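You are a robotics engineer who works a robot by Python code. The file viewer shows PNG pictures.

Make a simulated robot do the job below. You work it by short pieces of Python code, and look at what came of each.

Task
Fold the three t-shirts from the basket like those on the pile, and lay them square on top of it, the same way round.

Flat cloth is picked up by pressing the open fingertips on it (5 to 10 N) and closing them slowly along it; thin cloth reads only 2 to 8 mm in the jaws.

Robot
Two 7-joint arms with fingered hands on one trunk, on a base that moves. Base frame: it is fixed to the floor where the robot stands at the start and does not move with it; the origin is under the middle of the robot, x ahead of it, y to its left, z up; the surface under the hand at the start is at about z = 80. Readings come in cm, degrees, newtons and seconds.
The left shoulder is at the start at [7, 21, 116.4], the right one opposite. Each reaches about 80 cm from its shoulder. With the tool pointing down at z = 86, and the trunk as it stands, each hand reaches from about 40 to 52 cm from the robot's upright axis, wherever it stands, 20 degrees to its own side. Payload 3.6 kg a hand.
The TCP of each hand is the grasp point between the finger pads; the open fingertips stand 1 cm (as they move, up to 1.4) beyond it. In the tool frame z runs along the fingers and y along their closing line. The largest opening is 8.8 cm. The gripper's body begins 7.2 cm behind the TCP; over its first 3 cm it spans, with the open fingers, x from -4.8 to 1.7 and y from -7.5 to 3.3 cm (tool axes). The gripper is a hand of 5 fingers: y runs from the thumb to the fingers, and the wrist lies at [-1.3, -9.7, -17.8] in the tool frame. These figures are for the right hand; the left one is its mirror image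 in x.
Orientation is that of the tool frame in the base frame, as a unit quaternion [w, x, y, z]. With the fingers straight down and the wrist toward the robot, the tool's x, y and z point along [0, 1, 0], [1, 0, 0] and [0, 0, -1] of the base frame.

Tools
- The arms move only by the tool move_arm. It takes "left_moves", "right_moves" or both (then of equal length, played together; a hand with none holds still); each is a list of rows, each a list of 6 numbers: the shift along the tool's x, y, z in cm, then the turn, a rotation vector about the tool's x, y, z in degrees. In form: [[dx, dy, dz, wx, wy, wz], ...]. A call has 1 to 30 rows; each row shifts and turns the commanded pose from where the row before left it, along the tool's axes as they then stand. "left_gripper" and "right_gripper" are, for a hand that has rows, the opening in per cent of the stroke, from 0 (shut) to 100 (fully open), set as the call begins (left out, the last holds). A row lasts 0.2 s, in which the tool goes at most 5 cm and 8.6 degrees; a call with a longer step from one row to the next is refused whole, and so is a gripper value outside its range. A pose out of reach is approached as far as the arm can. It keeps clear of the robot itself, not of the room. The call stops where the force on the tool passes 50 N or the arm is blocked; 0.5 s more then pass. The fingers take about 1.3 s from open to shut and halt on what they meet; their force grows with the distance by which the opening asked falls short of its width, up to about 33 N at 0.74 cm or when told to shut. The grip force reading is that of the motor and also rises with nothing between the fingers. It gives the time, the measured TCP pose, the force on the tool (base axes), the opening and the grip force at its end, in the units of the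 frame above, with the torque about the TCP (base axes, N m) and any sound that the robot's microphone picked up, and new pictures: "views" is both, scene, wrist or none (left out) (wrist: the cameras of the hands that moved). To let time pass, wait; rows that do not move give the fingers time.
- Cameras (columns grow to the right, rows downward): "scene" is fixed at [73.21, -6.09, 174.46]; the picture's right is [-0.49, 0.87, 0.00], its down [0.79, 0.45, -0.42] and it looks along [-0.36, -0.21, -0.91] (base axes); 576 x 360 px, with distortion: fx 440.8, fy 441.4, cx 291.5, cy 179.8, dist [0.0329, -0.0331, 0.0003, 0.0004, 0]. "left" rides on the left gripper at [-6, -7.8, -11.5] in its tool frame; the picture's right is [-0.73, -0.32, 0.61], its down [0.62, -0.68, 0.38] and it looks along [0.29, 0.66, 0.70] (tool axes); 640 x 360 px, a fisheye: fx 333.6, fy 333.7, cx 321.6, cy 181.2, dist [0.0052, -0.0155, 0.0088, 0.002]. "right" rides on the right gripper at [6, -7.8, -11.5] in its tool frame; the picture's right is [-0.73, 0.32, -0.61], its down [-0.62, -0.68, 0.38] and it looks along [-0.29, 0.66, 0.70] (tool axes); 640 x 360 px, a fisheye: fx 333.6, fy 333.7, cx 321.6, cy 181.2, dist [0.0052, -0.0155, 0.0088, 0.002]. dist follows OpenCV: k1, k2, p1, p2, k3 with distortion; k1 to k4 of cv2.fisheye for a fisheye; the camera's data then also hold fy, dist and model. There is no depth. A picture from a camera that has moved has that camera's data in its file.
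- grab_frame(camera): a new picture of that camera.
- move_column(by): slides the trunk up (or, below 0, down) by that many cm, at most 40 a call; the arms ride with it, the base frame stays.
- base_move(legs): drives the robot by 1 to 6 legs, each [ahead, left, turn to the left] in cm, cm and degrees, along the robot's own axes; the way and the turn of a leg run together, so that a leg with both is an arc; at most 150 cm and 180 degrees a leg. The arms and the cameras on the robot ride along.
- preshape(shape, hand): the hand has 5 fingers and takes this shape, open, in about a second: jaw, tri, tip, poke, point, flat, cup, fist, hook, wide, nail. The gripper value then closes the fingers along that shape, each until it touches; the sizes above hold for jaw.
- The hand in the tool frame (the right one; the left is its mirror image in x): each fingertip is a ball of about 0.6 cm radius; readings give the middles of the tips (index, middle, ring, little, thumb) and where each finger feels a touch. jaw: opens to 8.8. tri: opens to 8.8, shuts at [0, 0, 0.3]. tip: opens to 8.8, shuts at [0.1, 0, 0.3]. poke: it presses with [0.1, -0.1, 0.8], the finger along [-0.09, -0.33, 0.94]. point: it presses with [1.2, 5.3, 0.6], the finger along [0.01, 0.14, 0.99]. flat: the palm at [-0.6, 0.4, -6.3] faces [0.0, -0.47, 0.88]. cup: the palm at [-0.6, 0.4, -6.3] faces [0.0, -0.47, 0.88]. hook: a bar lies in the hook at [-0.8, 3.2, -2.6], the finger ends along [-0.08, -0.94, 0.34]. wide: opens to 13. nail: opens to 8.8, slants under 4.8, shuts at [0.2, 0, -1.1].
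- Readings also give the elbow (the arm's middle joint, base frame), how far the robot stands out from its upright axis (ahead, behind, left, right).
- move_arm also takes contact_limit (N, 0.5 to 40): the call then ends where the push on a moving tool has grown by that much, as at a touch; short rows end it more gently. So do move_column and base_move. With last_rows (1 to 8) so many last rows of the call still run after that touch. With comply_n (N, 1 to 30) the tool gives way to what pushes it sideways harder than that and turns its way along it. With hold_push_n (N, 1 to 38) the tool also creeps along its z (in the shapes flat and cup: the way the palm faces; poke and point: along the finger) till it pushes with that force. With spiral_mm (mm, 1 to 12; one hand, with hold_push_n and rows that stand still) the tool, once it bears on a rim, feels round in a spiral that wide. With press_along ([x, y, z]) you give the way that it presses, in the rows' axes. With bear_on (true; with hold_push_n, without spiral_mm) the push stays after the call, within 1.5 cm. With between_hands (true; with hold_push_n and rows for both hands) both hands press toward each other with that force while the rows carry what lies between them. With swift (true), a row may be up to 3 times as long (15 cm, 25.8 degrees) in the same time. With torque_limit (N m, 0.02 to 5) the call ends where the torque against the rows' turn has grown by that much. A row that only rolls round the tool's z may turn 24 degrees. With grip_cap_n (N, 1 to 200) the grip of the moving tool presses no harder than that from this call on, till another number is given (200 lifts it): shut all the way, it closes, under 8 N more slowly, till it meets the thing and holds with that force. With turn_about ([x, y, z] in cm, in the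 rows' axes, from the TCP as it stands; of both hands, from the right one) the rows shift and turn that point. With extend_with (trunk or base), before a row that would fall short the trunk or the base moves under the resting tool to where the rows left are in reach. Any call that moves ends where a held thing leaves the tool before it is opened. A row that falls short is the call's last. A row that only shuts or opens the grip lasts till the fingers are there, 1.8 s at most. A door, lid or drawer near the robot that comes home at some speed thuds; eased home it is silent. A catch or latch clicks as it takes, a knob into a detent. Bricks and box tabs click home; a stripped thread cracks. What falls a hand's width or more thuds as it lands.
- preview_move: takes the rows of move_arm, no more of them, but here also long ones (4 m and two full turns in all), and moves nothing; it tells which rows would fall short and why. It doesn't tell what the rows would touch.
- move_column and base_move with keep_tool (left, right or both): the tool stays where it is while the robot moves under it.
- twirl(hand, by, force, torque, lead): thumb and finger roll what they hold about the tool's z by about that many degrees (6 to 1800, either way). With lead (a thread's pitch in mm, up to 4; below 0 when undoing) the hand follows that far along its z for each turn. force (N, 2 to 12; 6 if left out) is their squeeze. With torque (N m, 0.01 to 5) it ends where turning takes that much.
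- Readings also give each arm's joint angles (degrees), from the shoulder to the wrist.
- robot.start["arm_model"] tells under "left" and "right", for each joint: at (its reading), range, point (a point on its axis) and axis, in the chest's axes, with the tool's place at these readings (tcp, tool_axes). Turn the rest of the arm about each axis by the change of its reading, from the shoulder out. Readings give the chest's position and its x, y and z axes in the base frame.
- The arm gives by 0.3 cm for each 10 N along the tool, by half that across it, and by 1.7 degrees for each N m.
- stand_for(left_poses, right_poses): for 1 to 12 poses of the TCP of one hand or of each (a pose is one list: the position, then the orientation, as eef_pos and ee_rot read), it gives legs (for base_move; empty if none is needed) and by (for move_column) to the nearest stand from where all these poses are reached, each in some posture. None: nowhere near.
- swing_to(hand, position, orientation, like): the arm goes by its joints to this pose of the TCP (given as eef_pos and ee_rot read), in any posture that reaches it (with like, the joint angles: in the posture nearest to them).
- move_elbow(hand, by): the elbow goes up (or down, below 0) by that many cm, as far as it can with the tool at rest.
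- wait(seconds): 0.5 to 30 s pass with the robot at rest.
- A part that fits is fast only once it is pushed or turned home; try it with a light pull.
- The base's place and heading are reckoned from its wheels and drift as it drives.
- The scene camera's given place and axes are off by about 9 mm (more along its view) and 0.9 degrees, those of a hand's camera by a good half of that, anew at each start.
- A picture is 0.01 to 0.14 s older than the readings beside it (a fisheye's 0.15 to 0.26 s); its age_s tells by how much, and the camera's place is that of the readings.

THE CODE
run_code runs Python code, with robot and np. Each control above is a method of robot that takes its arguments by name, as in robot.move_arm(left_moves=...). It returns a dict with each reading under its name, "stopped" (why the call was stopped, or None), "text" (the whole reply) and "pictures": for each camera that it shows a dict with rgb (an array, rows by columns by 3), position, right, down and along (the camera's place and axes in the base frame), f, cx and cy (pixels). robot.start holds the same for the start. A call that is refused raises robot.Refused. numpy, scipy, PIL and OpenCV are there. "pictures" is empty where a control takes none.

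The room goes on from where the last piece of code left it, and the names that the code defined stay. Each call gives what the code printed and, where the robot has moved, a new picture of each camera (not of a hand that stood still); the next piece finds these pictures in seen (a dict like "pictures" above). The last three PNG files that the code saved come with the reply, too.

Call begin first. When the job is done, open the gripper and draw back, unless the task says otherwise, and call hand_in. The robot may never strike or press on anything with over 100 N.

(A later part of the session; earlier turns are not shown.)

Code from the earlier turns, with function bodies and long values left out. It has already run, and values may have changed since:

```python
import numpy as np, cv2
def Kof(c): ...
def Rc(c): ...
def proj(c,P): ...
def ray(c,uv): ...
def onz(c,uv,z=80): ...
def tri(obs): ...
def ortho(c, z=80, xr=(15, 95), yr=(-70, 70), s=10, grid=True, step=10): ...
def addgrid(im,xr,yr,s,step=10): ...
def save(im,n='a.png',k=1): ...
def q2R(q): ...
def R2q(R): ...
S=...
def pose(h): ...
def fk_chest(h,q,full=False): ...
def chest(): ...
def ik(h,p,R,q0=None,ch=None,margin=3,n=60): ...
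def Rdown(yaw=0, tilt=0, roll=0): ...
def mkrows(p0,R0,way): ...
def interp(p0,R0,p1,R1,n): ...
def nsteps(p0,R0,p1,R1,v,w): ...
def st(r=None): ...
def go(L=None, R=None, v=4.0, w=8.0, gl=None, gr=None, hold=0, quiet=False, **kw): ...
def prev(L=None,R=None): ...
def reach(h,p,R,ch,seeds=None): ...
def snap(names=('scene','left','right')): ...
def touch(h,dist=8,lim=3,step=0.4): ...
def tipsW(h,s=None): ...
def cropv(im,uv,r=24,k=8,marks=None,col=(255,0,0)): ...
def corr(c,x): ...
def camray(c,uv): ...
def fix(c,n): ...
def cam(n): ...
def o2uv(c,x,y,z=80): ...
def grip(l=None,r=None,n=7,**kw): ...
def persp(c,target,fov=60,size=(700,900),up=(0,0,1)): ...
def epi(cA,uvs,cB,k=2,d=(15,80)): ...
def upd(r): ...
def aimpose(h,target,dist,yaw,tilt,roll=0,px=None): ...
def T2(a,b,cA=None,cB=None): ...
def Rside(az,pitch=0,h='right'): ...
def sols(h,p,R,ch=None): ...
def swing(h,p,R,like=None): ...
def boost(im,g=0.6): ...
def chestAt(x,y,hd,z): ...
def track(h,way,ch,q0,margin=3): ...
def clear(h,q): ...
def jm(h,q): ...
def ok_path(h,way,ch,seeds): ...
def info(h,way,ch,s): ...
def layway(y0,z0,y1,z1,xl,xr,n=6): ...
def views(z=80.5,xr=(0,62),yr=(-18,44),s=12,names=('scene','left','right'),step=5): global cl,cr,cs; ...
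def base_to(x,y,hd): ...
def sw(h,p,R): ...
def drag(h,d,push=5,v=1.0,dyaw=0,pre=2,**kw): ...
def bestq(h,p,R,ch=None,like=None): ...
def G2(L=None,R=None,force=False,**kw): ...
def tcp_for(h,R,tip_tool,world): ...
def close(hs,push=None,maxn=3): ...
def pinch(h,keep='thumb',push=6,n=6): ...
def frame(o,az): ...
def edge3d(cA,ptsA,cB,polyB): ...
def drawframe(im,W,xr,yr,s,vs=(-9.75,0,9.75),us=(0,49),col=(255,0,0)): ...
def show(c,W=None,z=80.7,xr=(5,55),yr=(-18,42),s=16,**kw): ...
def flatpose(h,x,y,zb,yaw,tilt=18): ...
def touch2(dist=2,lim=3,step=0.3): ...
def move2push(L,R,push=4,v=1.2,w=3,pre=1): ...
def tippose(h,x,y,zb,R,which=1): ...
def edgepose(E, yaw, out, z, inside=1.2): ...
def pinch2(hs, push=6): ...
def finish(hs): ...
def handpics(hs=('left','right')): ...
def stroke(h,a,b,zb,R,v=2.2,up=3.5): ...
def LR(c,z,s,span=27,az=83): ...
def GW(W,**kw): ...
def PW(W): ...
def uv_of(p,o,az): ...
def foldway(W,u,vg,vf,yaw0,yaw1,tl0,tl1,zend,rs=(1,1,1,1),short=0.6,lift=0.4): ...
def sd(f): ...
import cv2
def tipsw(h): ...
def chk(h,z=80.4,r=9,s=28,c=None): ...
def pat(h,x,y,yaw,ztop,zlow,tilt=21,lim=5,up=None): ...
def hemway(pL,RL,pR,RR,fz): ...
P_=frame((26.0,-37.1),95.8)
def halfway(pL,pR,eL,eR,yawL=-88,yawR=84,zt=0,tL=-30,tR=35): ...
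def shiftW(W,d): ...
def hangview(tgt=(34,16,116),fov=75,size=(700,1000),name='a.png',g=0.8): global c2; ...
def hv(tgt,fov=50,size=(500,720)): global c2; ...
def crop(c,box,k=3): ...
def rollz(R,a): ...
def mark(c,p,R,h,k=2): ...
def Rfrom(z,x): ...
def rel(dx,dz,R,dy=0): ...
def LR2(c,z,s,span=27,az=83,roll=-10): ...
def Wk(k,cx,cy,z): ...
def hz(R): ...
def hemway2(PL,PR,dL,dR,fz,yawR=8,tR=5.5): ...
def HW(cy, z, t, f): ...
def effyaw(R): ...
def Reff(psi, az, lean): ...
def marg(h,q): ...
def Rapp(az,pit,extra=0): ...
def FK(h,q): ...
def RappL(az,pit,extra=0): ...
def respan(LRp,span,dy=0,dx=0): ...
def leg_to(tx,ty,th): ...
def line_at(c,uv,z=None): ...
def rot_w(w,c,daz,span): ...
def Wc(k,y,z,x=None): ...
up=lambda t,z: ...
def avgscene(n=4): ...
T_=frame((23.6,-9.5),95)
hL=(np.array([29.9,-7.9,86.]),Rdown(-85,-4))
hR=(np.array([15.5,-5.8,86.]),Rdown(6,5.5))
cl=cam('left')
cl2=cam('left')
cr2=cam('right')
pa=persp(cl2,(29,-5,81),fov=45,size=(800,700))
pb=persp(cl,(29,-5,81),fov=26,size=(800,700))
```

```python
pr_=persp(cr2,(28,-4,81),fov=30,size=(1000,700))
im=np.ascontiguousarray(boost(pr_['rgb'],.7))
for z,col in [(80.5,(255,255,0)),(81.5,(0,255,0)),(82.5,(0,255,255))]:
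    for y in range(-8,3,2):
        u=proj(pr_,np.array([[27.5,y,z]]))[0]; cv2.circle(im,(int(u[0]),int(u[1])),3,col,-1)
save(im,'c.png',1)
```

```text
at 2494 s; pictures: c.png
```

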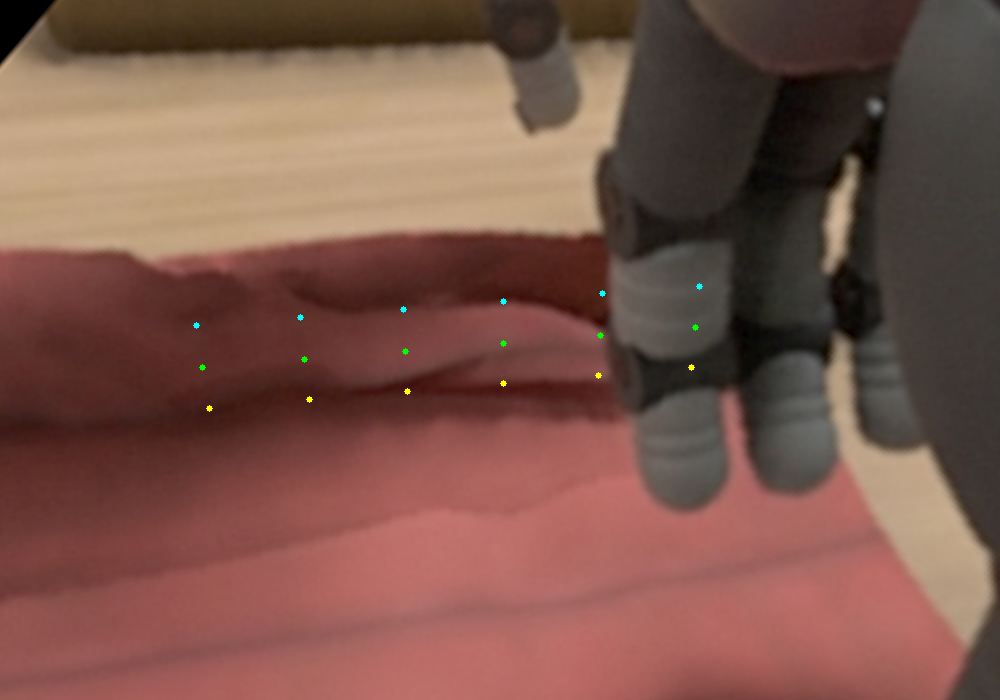

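```python
hR=(np.array([15.6,-6.2,83.]),Rdown(6,5.5))
G2(L=[(np.array([30.4,-3.6,85.]),Rdown(-85,-2))],R=[hR],v=2)
touch('right',2.4,3,0.3)
G2(L=[(np.array([30.4,-3.6,82.5]),Rdown(-85,-2))],v=1)
im0=cam('left')['rgb']
G2(L=[(np.array([24.5,-4.2,82.35]),Rdown(-85,-2))],v=0.5)
G2(L=[(np.array([26.5,-4.2,87]),Rdown(-85,-2))],v=2)
cl2=cam('left')
save(show(cl2,T_,z=80.5,xr=(12,38),yr=(-14,6),s=30),'o.png',1)
```

```text
at 2503 s; pictures: scene, right, left, o.png
```

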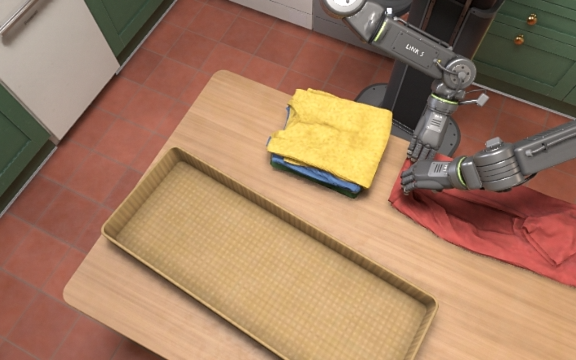

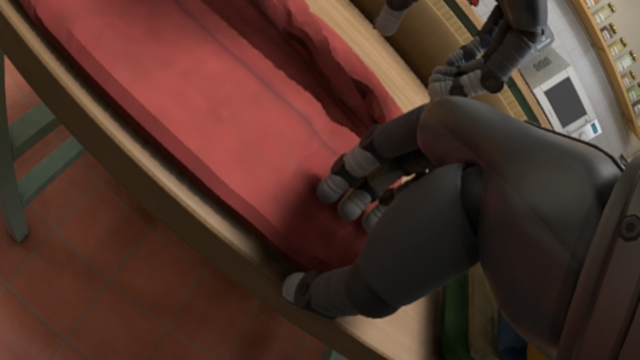

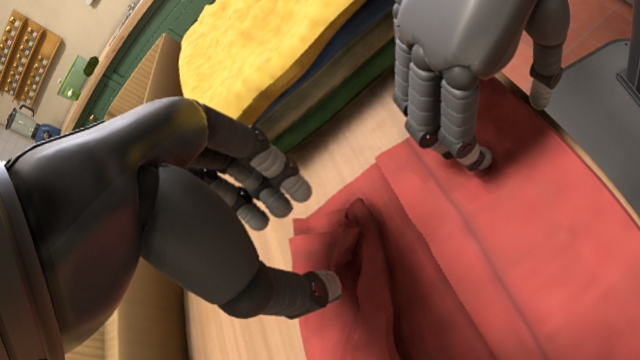

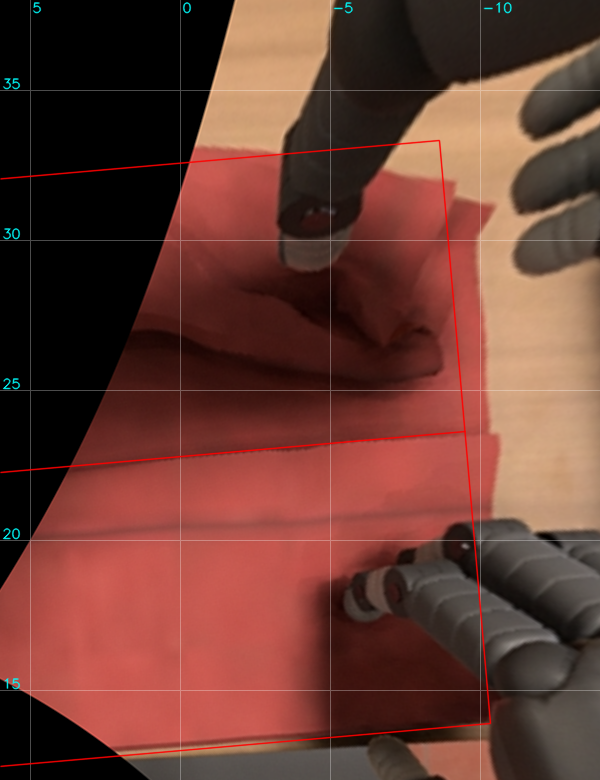

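```python
hL=(np.array([30.0,-8.7,83.]),Rdown(-85,-4))
G2(L=[up(hL,87),hL],v=2)
touch('left',2.4,3,0.3)
st(); print(tipsw('left'),tipsw('right'))
a=chk('left')[:500,:500]; b=chk('right')[:500,:500]
save(np.hstack([a,b]),'c.png',1)
```

```text
l p=[30.1 -8.7 81.2] z=[-0.01  0.07 -1.  ] y=[ 0.09 -0.99 -0.07] F=[0.6, -0.2, 2.7] w=3.95 g=0.1 q=[42, 40, -67, 76, 87, -50, -58]
r p=[15.6 -6.4 81.1] z=[ 0.1  0.  -1. ] y=[0.99 0.11 0.1 ] F=[-0.8, 0.1, 2.0] w=3.94 g=0.2 q=[51, -10, -114, 82, 9, -79, 104]
base [-21.6, -19.13, -8.3] chest [-21.21, -19.09, 127.99] t=2506.5 stopped=stopped in row 8 (left hand): the force on the tool changed by as much as was asked; the commanded pose now lies on the row's line, as far along as the tool got
[[ 29.80734921 -11.32637134  80.75047591]
 [ 31.25463149 -11.12169828  80.7413694 ]
 [ 32.6417022  -11.12546979  81.03906157]
 [ 33.92880425 -11.22366581  81.97267063]
 [ 29.87431591  -6.06797547  81.07680151]] [[18.05181336 -5.58422724 81.00968233]
 [18.23937729 -6.98208182 81.03462921]
 [18.36853772 -8.36303202 81.43574531]
 [18.45362843 -9.59384643 82.33527599]
 [12.94030364 -6.66406032 80.52406008]]
at 2507 s; pictures: scene, left, c.png
```

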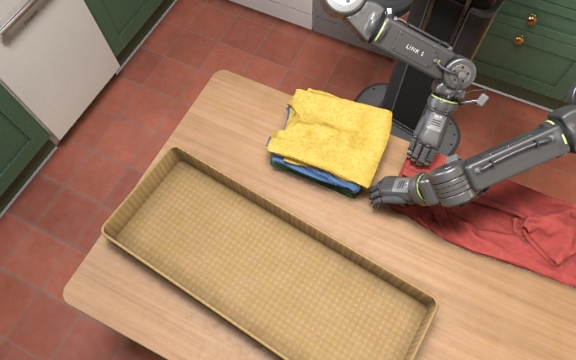

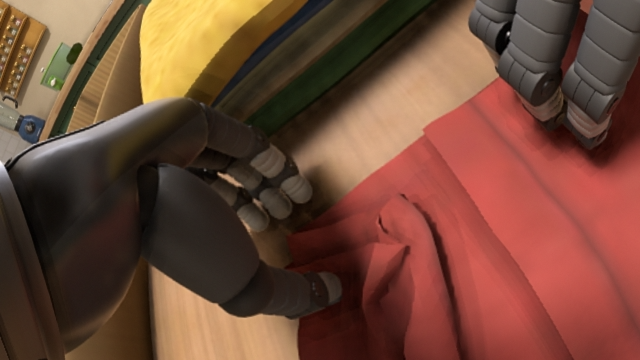

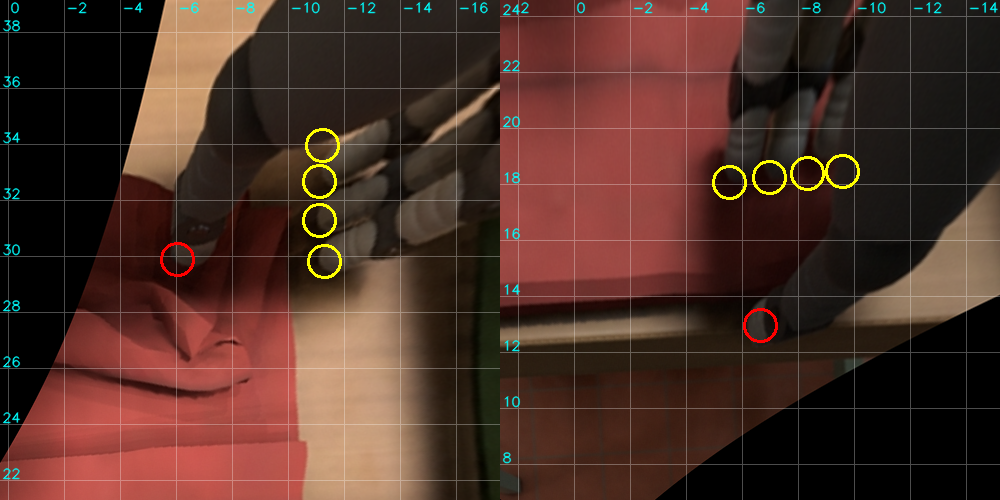

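```python
pinch2({'left':'thumb'})
pinch2({'right':'fingers'})
finish(['left','right'])
st()
save(handpics(),'c.png',2)
```

```text
l p=[29.8 -7.4 81.2] z=[-0.    0.07 -1.  ] y=[ 0.09 -0.99 -0.07] F=[-0.7, 1.0, 1.8] w=0.41 g=12.5 q=[42, 41, -66, 75, 88, -51, -60]
r p=[15.8 -6.2 81.2] z=[ 0.08  0.   -1.  ] y=[0.99 0.11 0.08] F=[-16.7, -2.5, 1.8] w=0.86 g=12.2 q=[51, -10, -112, 80, 10, -78, 102]
base [-21.6, -19.13, -8.3] chest [-21.83, -19.14, 127.95] t=2511.7 stopped=None
at 2512 s; pictures: scene, right, left, c.png
```

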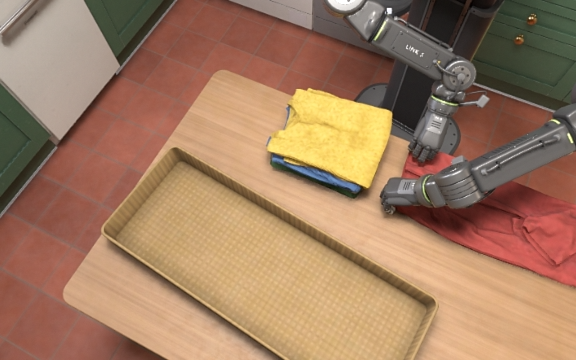

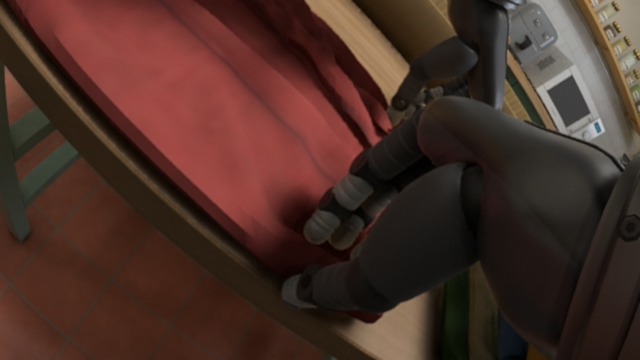

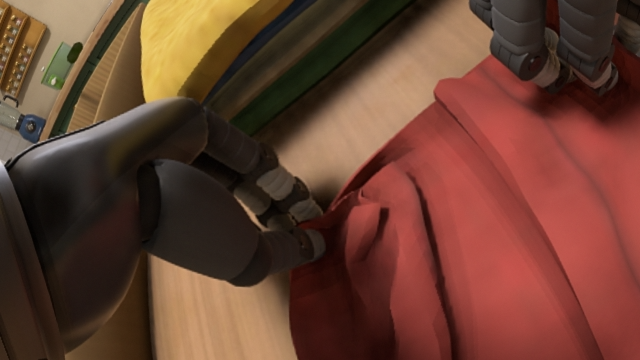

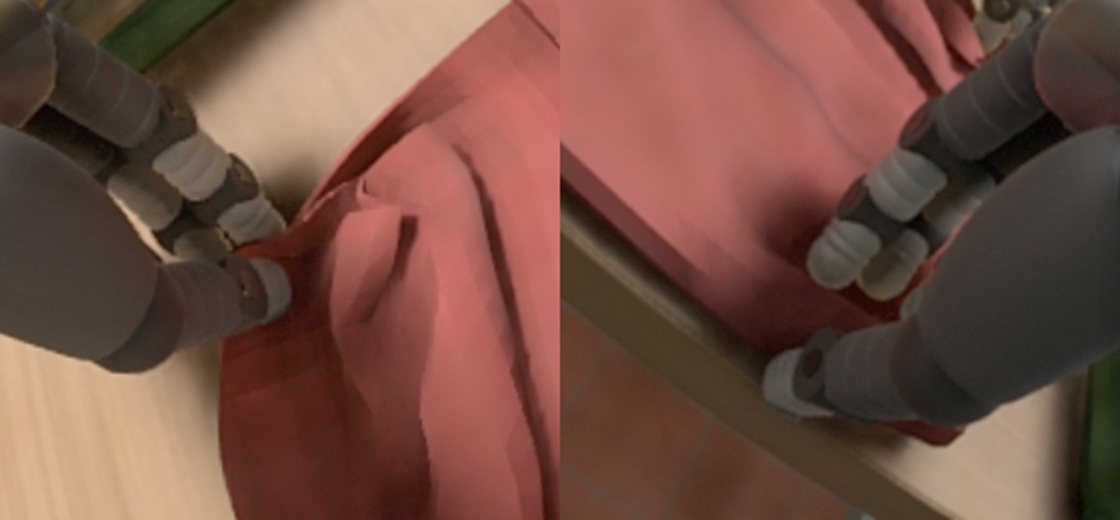

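```python
p,R=pose('right')
go(R=[(p+np.array([-0.7,0,0.8]),R),(p+np.array([-0.9,0,2.5]),R)],v=0.5,gr=35)
st()
b=chk('right')[:500,:500]
save(b,'c.png',2)
print(tipsw('right'))
```

```text
right off by 0.8 cm 0.7 deg [15.7 -6.3 83.6]
l p=[30.  -7.5 81. ] z=[-0.01  0.07 -1.  ] y=[ 0.09 -0.99 -0.07] F=[0.3, 0.3, 4.8] w=0.43 g=11.8 q=[42, 41, -66, 76, 88, -51, -60]
r p=[15.7 -6.3 83.6] z=[ 0.1  0.  -1. ] y=[0.99 0.1  0.1 ] F=[0.3, 0.1, -0.5] w=2.90 g=0.0 q=[57, -11, -116, 86, 14, -81, 106]
base [-21.6, -19.13, -8.3] chest [-21.37, -18.99, 128.0] t=2513.7 stopped=None
[[17.87580321 -5.51497983 83.5544997 ]
 [17.97545432 -6.94236488 83.56094725]
 [18.11447854 -8.38387526 83.80223567]
 [18.30626066 -9.47213554 84.78280142]
 [13.5359233  -6.53708937 83.06283473]]
at 2514 s; pictures: scene, right, c.png
```

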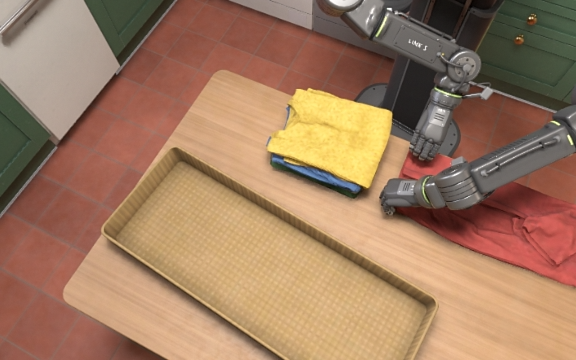

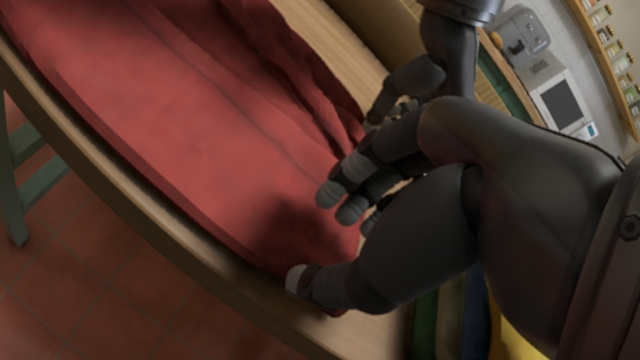

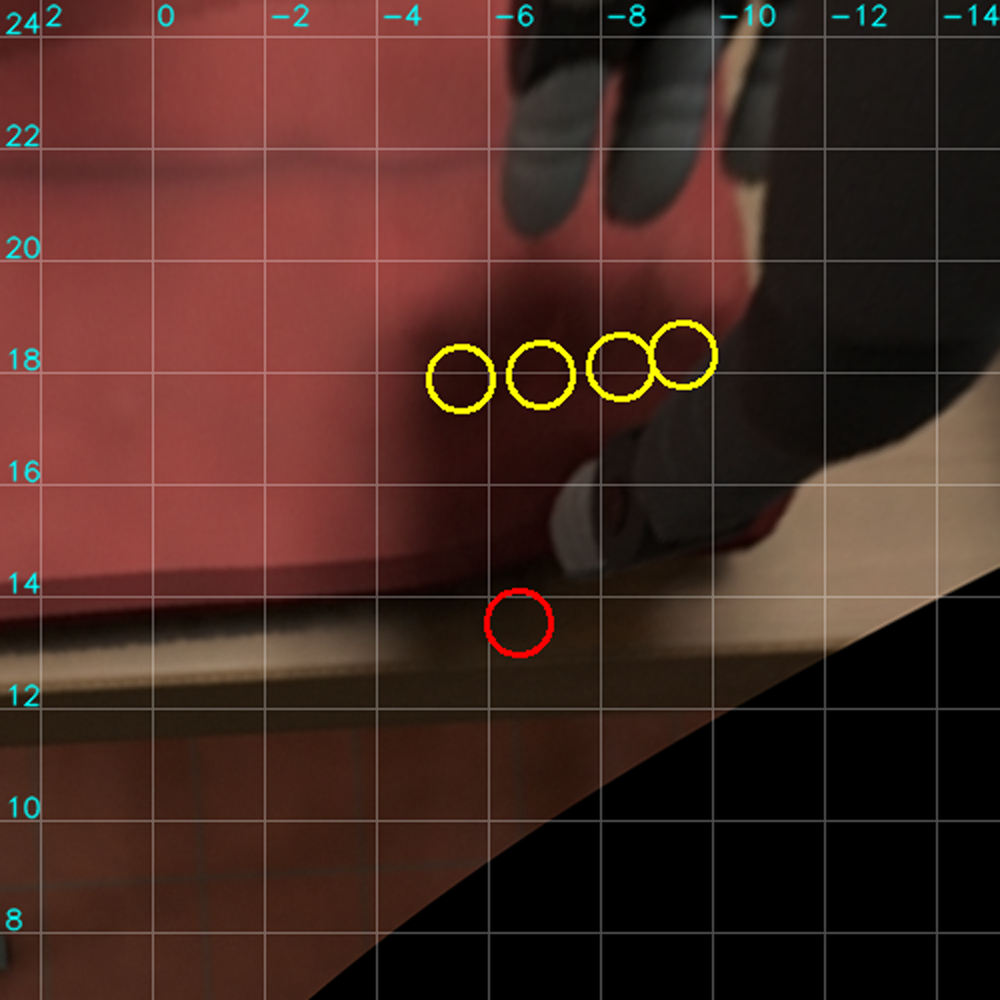

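```python
go(R=[(np.array([15.75,-6.3,82.4]),Rdown(6,4.6))],v=1,hold=2)
touch('right',1.8,3,0.25)
st(); print(tipsw('right')); print([ (k,S[k]) for k in S if 'touch' in k.lower() or 'feel' in k.lower()])
save(chk('right')[:500,:500],'c.png',2)
```

```text
l p=[30.2 -7.6 81.2] z=[-0.01  0.07 -1.  ] y=[ 0.09 -0.99 -0.07] F=[0.0, -0.8, 1.7] w=0.43 g=11.8 q=[42, 41, -66, 76, 88, -51, -60]
r p=[15.7 -6.3 81.3] z=[ 0.08  0.01 -1.  ] y=[0.99 0.11 0.08] F=[0.5, -0.1, 2.0] w=2.97 g=0.1 q=[46, -8, -107, 81, 4, -79, 96]
base [-21.6, -19.13, -8.3] chest [-21.29, -19.01, 128.04] t=2516.7 stopped=stopped in row 7 (right hand): the force on the tool changed by as much as was asked; the commanded pose now lies on the row's line, as far along as the tool got
[[17.74375818 -5.53186664 81.18106918]
 [17.90680529 -6.92238297 81.17212669]
 [18.15684649 -8.4139856  81.47028936]
 [18.36908377 -9.50723153 82.44104612]
 [13.55893266 -6.58352789 80.81522224]]
[]
at 2517 s; pictures: scene, right, c.png
```

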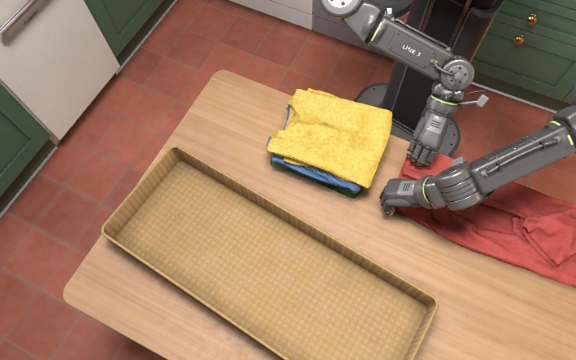

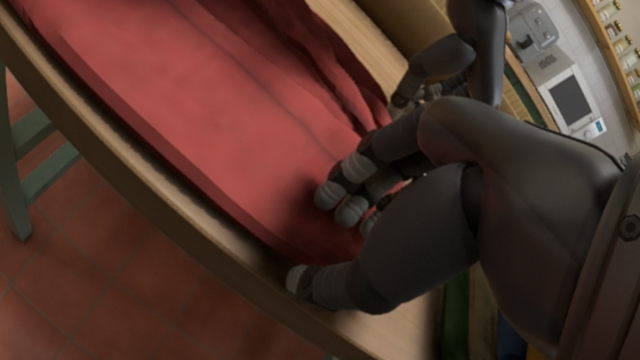

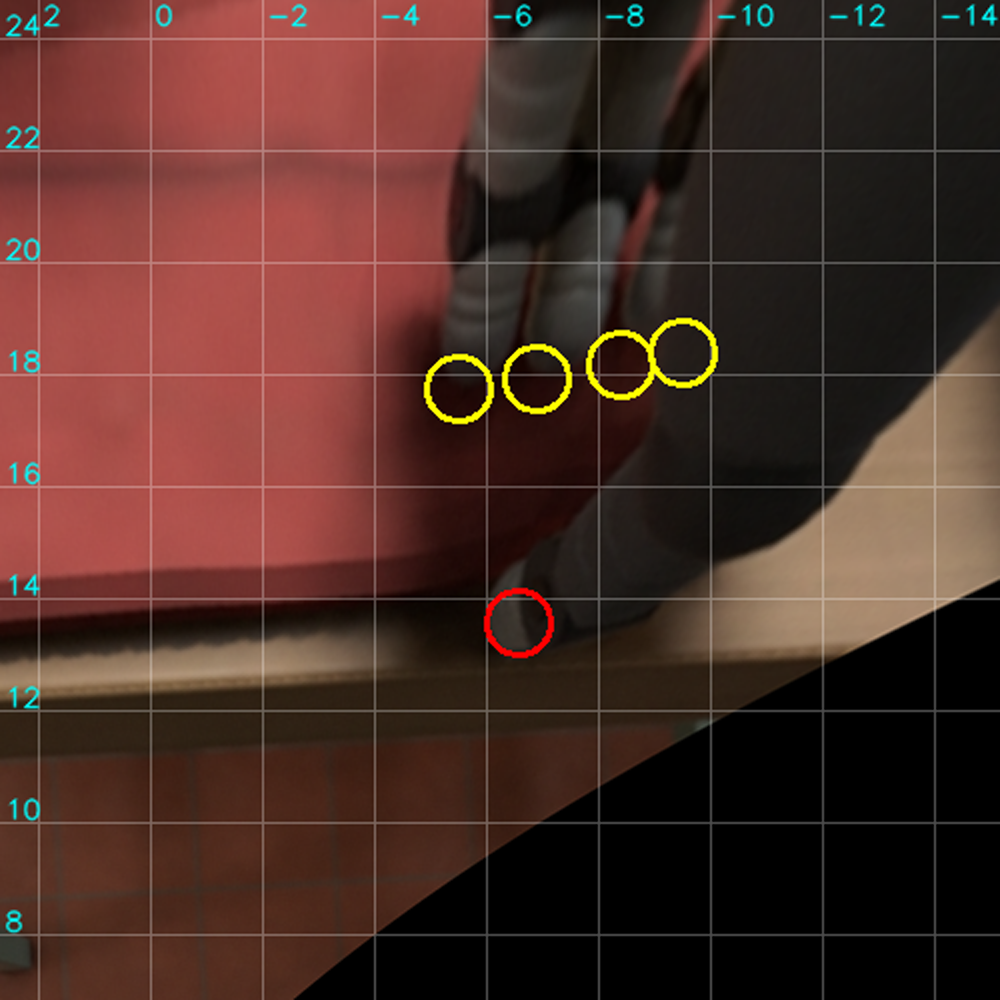

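```python
pinch2({'right':'fingers'})
finish(['right'])
st()
save(handpics(),'c.png',2)
```

```text
l p=[30.1 -7.6 81.2] z=[-0.01  0.07 -1.  ] y=[ 0.09 -0.99 -0.07] F=[0.4, 0.2, 0.8] w=0.43 g=12.3 q=[42, 41, -66, 76, 88, -51, -60]
r p=[16.6 -6.2 81.2] z=[ 0.08  0.01 -1.  ] y=[0.99 0.11 0.08] F=[-0.3, 1.2, 4.2] w=0.54 g=12.2 q=[45, -8, -105, 80, 3, -78, 94]
base [-21.6, -19.13, -8.3] chest [-21.32, -19.0, 128.08] t=2519.6 stopped=None
at 2520 s; pictures: scene, right, c.png
```

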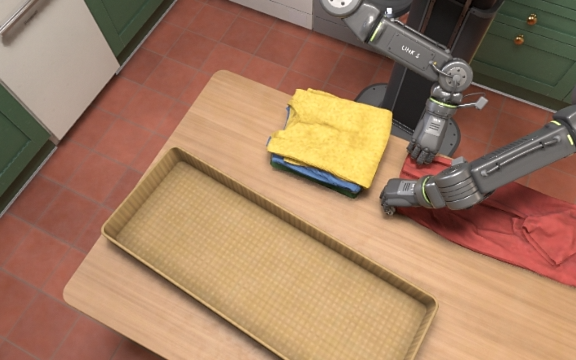

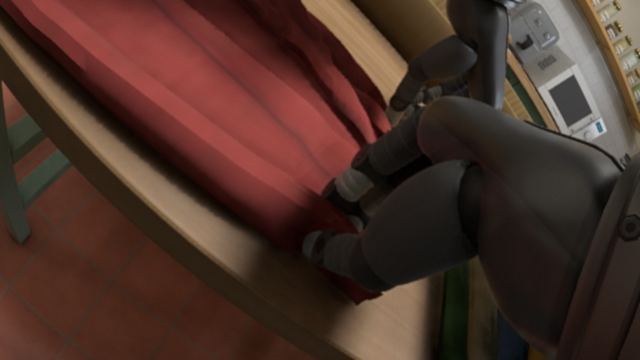

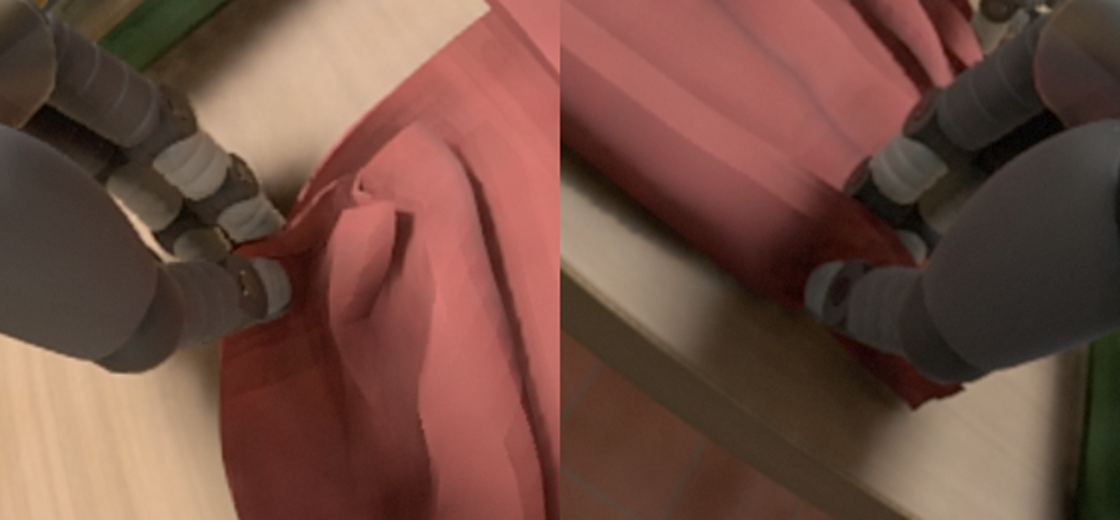

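```python
PL0=pose('left'); PR0=pose('right')
PL0=(PL0[0].copy(),Rdown(-85,-4)); PR0=(PR0[0].copy(),Rdown(6,5))
G2(L=[up(PL0,83)],R=[up(PR0,83)],v=1.2)
upd(robot.base_move(legs=[[-8,0,0]],keep_tool='both'))
st()
dL=(2.9,-26.5); dR=(2.7,-26.9)
fzr=[(.03,92),(.1,100),(.25,105.3),(.45,104.7),(.65,101.9),(.82,97.2),(.93,93.2),(.98,91),(1,89.8)]
WH=hemway2(PL0,PR0,dL,dR,fzr,8,12)
print(prev(L=[w[0] for w in WH[:3]],R=[w[1] for w in WH[:3]]))
save(handpics(),'c.png',2)
```

```text
l p=[29.9 -7.5 82.9] z=[-0.01  0.07 -1.  ] y=[ 0.09 -0.99 -0.07] F=[-0.5, 0.4, 0.5] w=0.43 g=12.4 q=[51, 28, -63, 50, 92, -59, -72]
r p=[16.4 -6.2 82.8] z=[ 0.08  0.01 -1.  ] y=[0.99 0.1  0.08] F=[0.8, -0.7, 0.7] w=0.42 g=11.9 q=[48, -8, -96, 71, 6, -70, 85]
base [-29.79, -17.87, -7.9] chest [-29.23, -17.91, 128.33] t=2523.9 stopped=None
every row is in reach
left fingertips at the last pose, as now bent (base frame): [[30.4, -15.1, 105.0], [31.8, -14.8, 105.1], [33.2, -14.3, 105.4], [34.5, -14.3, 106.4], [30.7, -13.7, 105.3]]
right fingertips at the last pose, as now bent (base frame): [[18.0, -12.4, 105.3], [18.1, -13.7, 105.3], [17.9, -15.2, 105.5], [17.9, -16.5, 106.5], [16.8, -12.9, 105.3]]
at 2524 s; pictures: scene, right, left, c.png
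```

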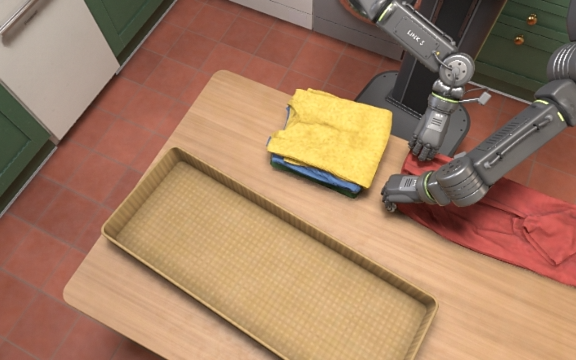

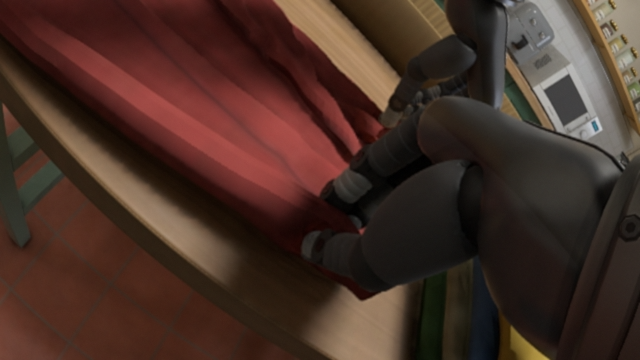

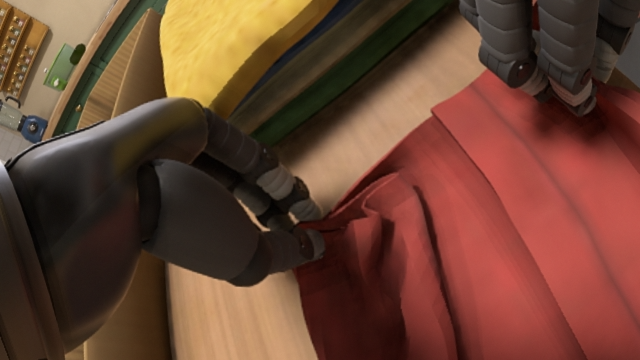

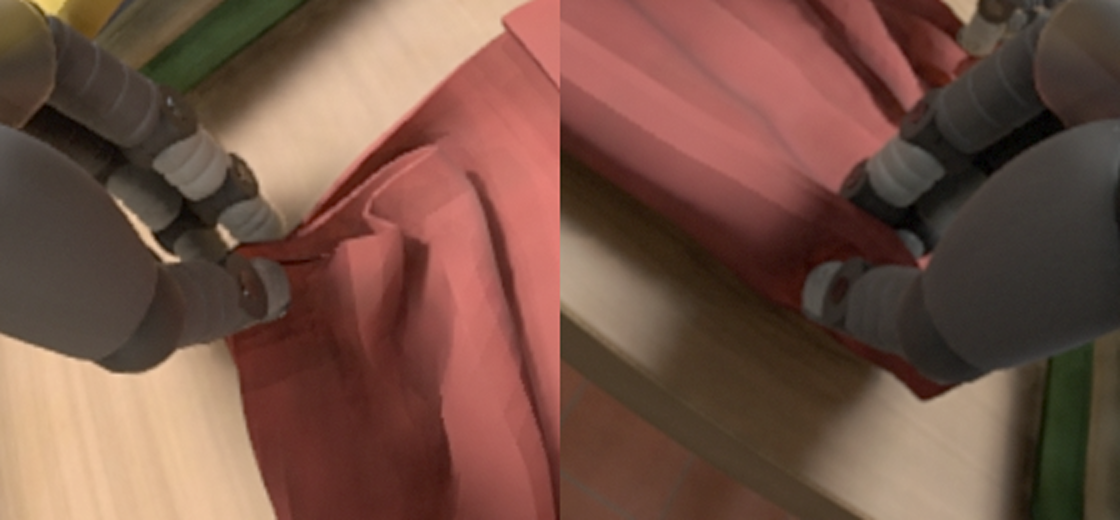

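```python
GW(WH[:1],v=1.6); print(S['left_gripper_width'],S['right_gripper_width'])
GW(WH[1:3],v=1.6); st()
save(handpics(),'c.png',2)
```

```text
0.43 0.42
l p=[ 30.9 -14.4 105.3] z=[-0.01  0.07 -1.  ] y=[ 0.09 -0.99 -0.07] F=[-0.5, 0.9, 0.1] w=0.43 g=12.1 q=[74, 33, -70, 73, 95, -72, -43]
r p=[ 17.3 -12.8 105.2] z=[ 0.21  0.03 -0.98] y=[0.97 0.14 0.21] F=[0.4, 0.0, -0.8] w=0.42 g=12.5 q=[99, 3, -111, 111, 39, -76, 107]
base [-29.78, -17.87, -7.9] chest [-29.25, -17.84, 128.02] t=2528.7 stopped=None
at 2529 s; pictures: scene, right, left, c.png
```

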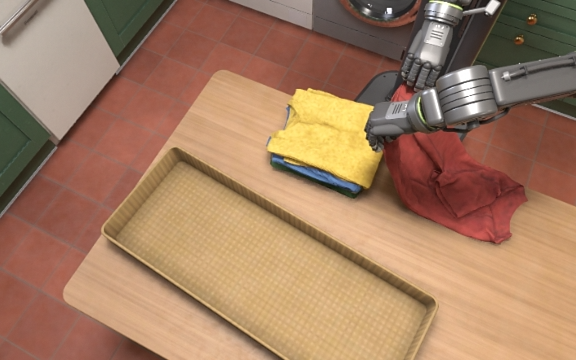

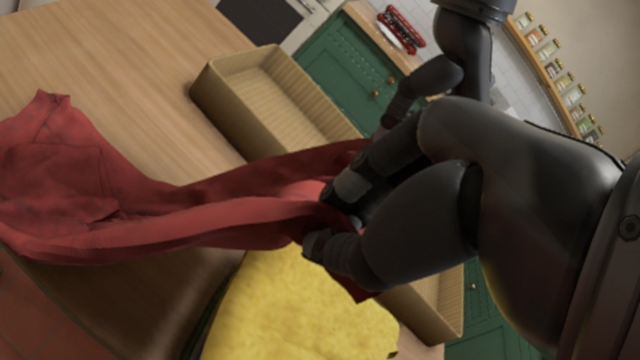

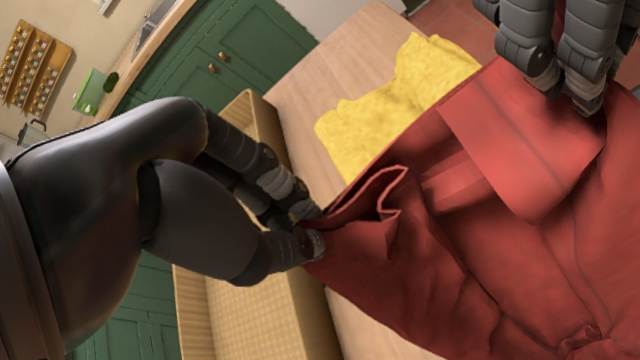

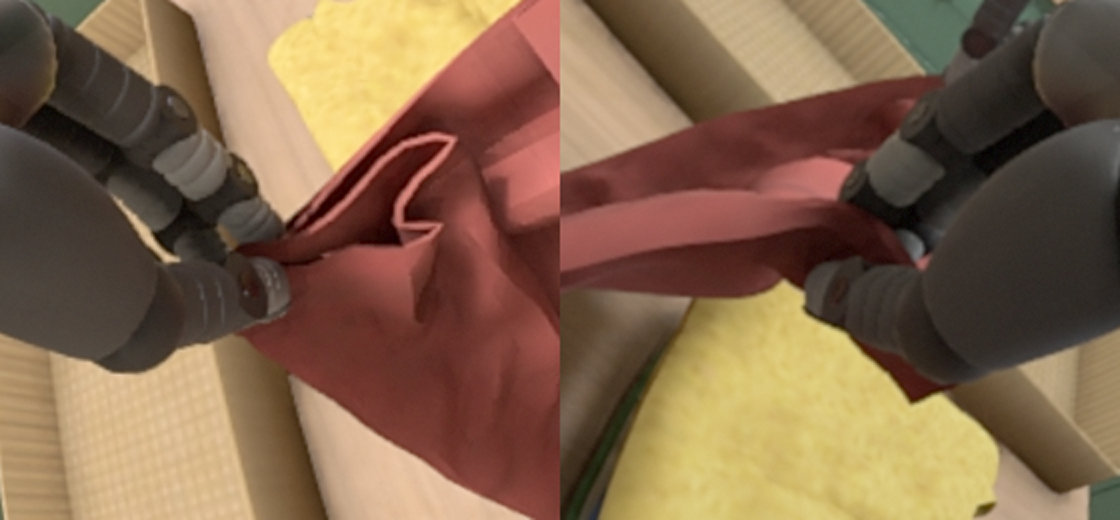

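```python
upd(robot.base_move(legs=[[4,-10,0]],keep_tool='both'))
st()
tl=[12,12,12,14,17,21,25,28,28]
WH=[(w[0],(w[1][0],Rdown(8,t))) for w,t in zip(WH,tl)]
print(prev(L=[w[0] for w in WH[3:]],R=[w[1] for w in WH[3:]]))
c=avgscene(); save(show(c,None,z=80.6,xr=(5,45),yr=(-45,35),s=14),'o.png',1)
```

```text
l p=[ 30.9 -14.2 105.2] z=[-0.01  0.07 -1.  ] y=[ 0.09 -0.99 -0.07] F=[-0.2, -0.2, -0.1] w=0.43 g=12.0 q=[70, 49, -67, 84, 100, -73, -49]
r p=[ 17.3 -12.7 105.2] z=[ 0.21  0.02 -0.98] y=[0.97 0.14 0.21] F=[-0.1, 0.7, -0.6] w=0.42 g=11.8 q=[96, -15, -107, 96, 44, -81, 107]
base [-27.12, -28.88, -7.9] chest [-26.65, -28.42, 128.03] t=2532.0 stopped=None
every row is in reach
left fingertips at the last pose, as now bent (base frame): [[32.6, -35.1, 89.5], [33.9, -34.8, 89.5], [35.3, -34.3, 89.9], [36.6, -34.3, 90.9], [32.8, -33.7, 89.8]]
right fingertips at the last pose, as now bent (base frame): [[20.0, -32.6, 89.9], [20.1, -34.0, 89.9], [19.8, -35.5, 90.0], [19.6, -36.8, 90.9], [18.8, -33.2, 89.5]]
at 2533 s; pictures: scene, o.png
```

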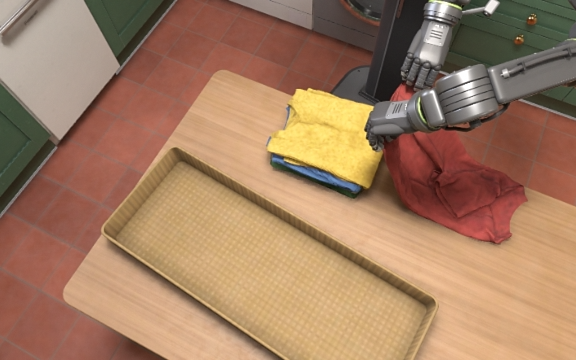

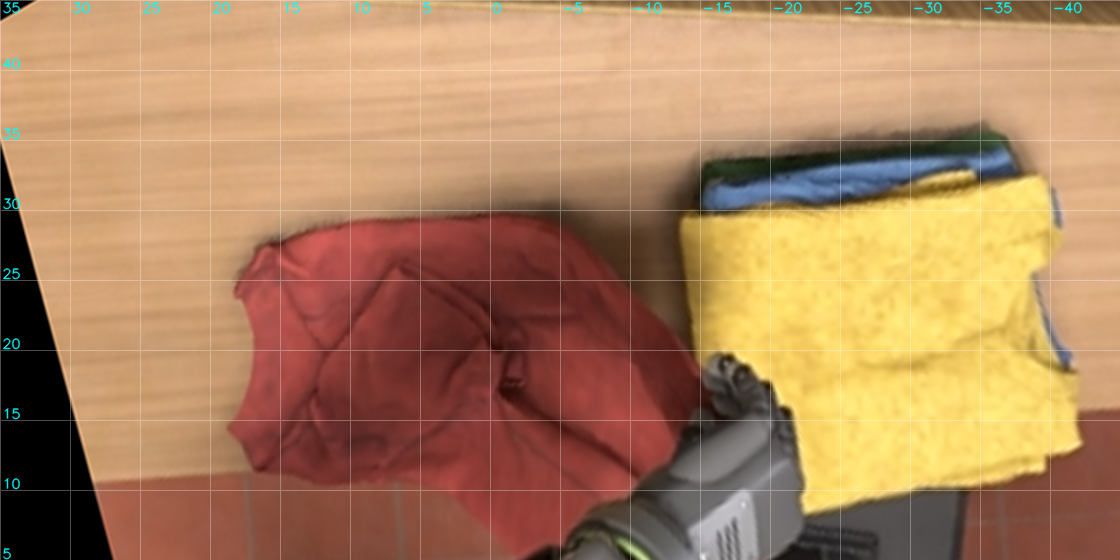

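```python
GW(WH[3:7],v=1.6); st()
c=avgscene(); save(c['rgb'][40:300,220:576],'sc.png',3)
save(handpics(),'c.png',2)
```

```text
l p=[ 32.6 -32.4  93.2] z=[-0.01  0.07 -1.  ] y=[ 0.09 -0.99 -0.07] F=[-1.0, 0.7, 0.2] w=0.43 g=12.0 q=[66, 19, -77, 59, 92, -58, -47]
r p=[ 19.  -31.5  93.3] z=[ 0.42  0.06 -0.91] y=[0.9  0.13 0.42] F=[0.9, 0.4, 0.1] w=0.42 g=11.6 q=[80, 14, -127, 114, -1, -80, 119]
base [-27.12, -28.86, -7.9] chest [-26.52, -28.54, 128.15] t=2536.6 stopped=None
at 2537 s; pictures: scene, right, left, sc.png, c.png
```

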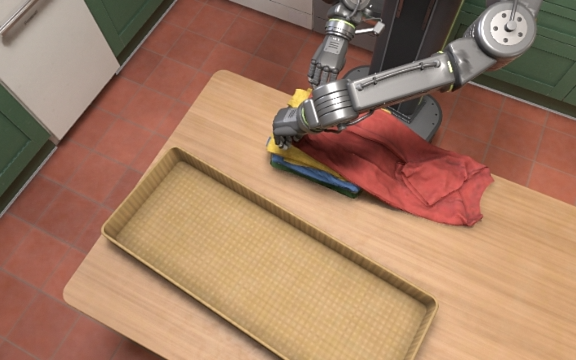

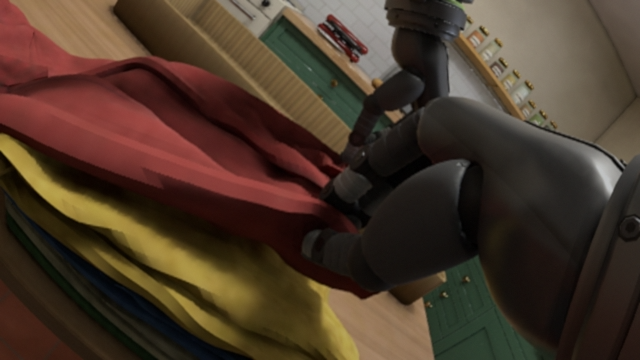

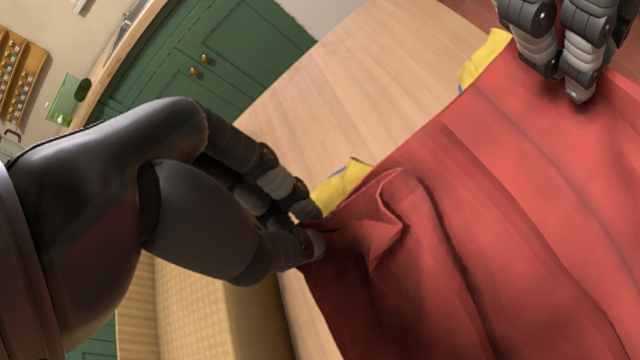

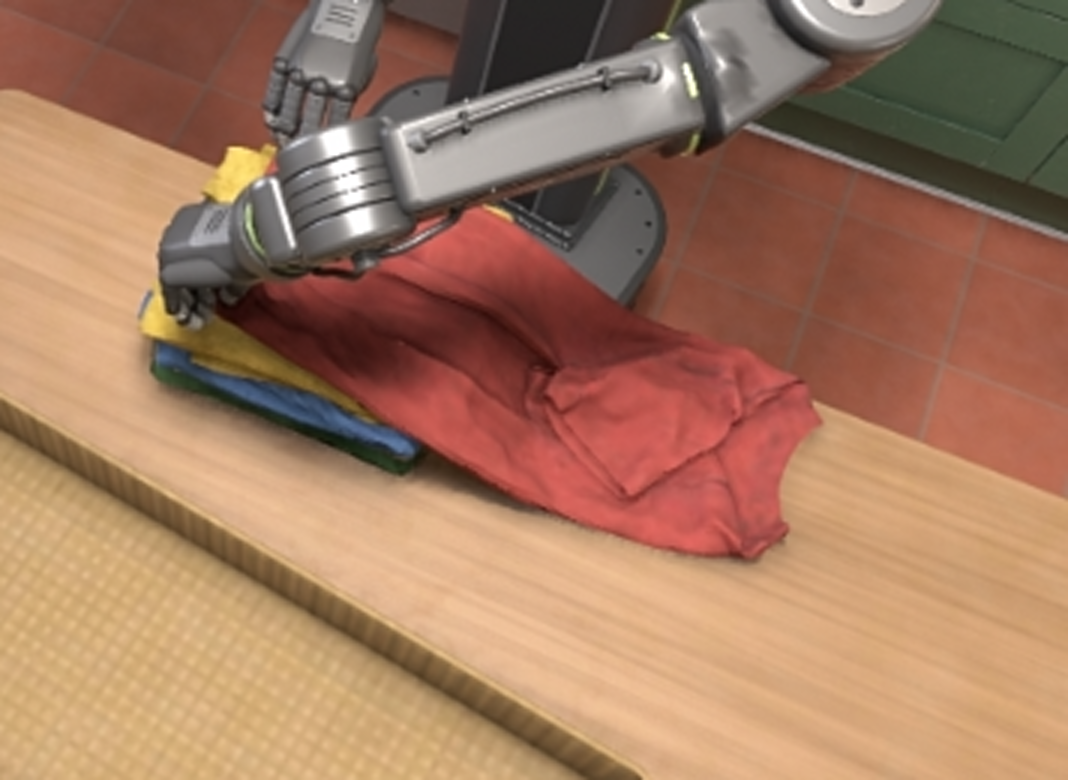

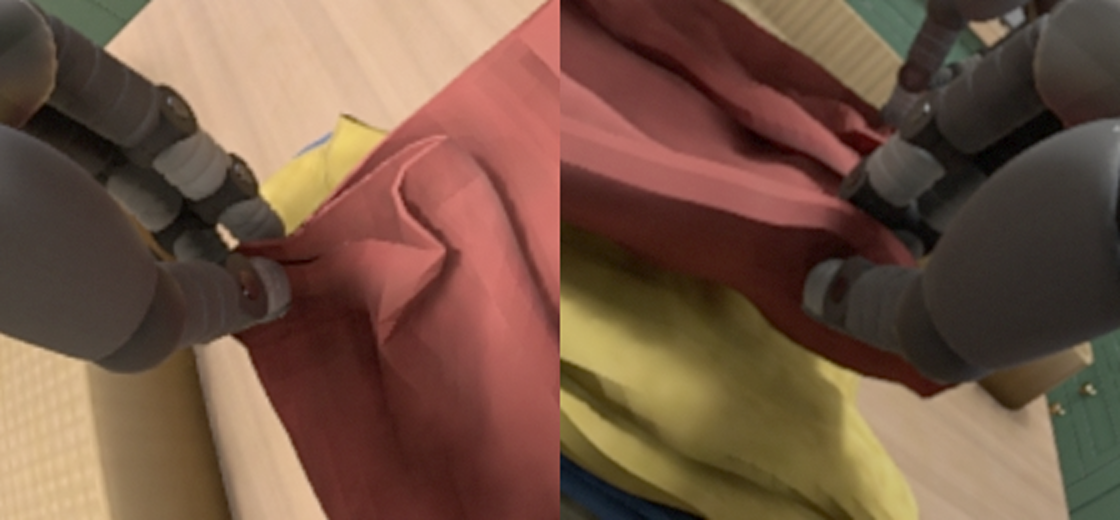

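```python
GW(WH[7:],v=0.8); st()
c=avgscene(); save(show(c,P_,z=88,xr=(5,45),yr=(-45,15),s=18),'o.png',1)
save(handpics(),'c.png',2)
```

```text
l p=[ 33.3 -34.   89.7] z=[-0.01  0.07 -1.  ] y=[ 0.09 -0.99 -0.07] F=[-0.9, 0.0, -0.8] w=0.43 g=11.7 q=[64, 13, -76, 48, 92, -56, -54]
r p=[ 19.2 -33.2  89.8] z=[ 0.47  0.07 -0.88] y=[0.87 0.12 0.47] F=[0.0, 0.6, -0.1] w=0.42 g=12.3 q=[68, 20, -122, 109, -14, -78, 114]
base [-27.12, -28.86, -7.9] chest [-26.53, -28.58, 128.2] t=2539.0 stopped=None
at 2539 s; pictures: scene, right, left, o.png, c.png
```

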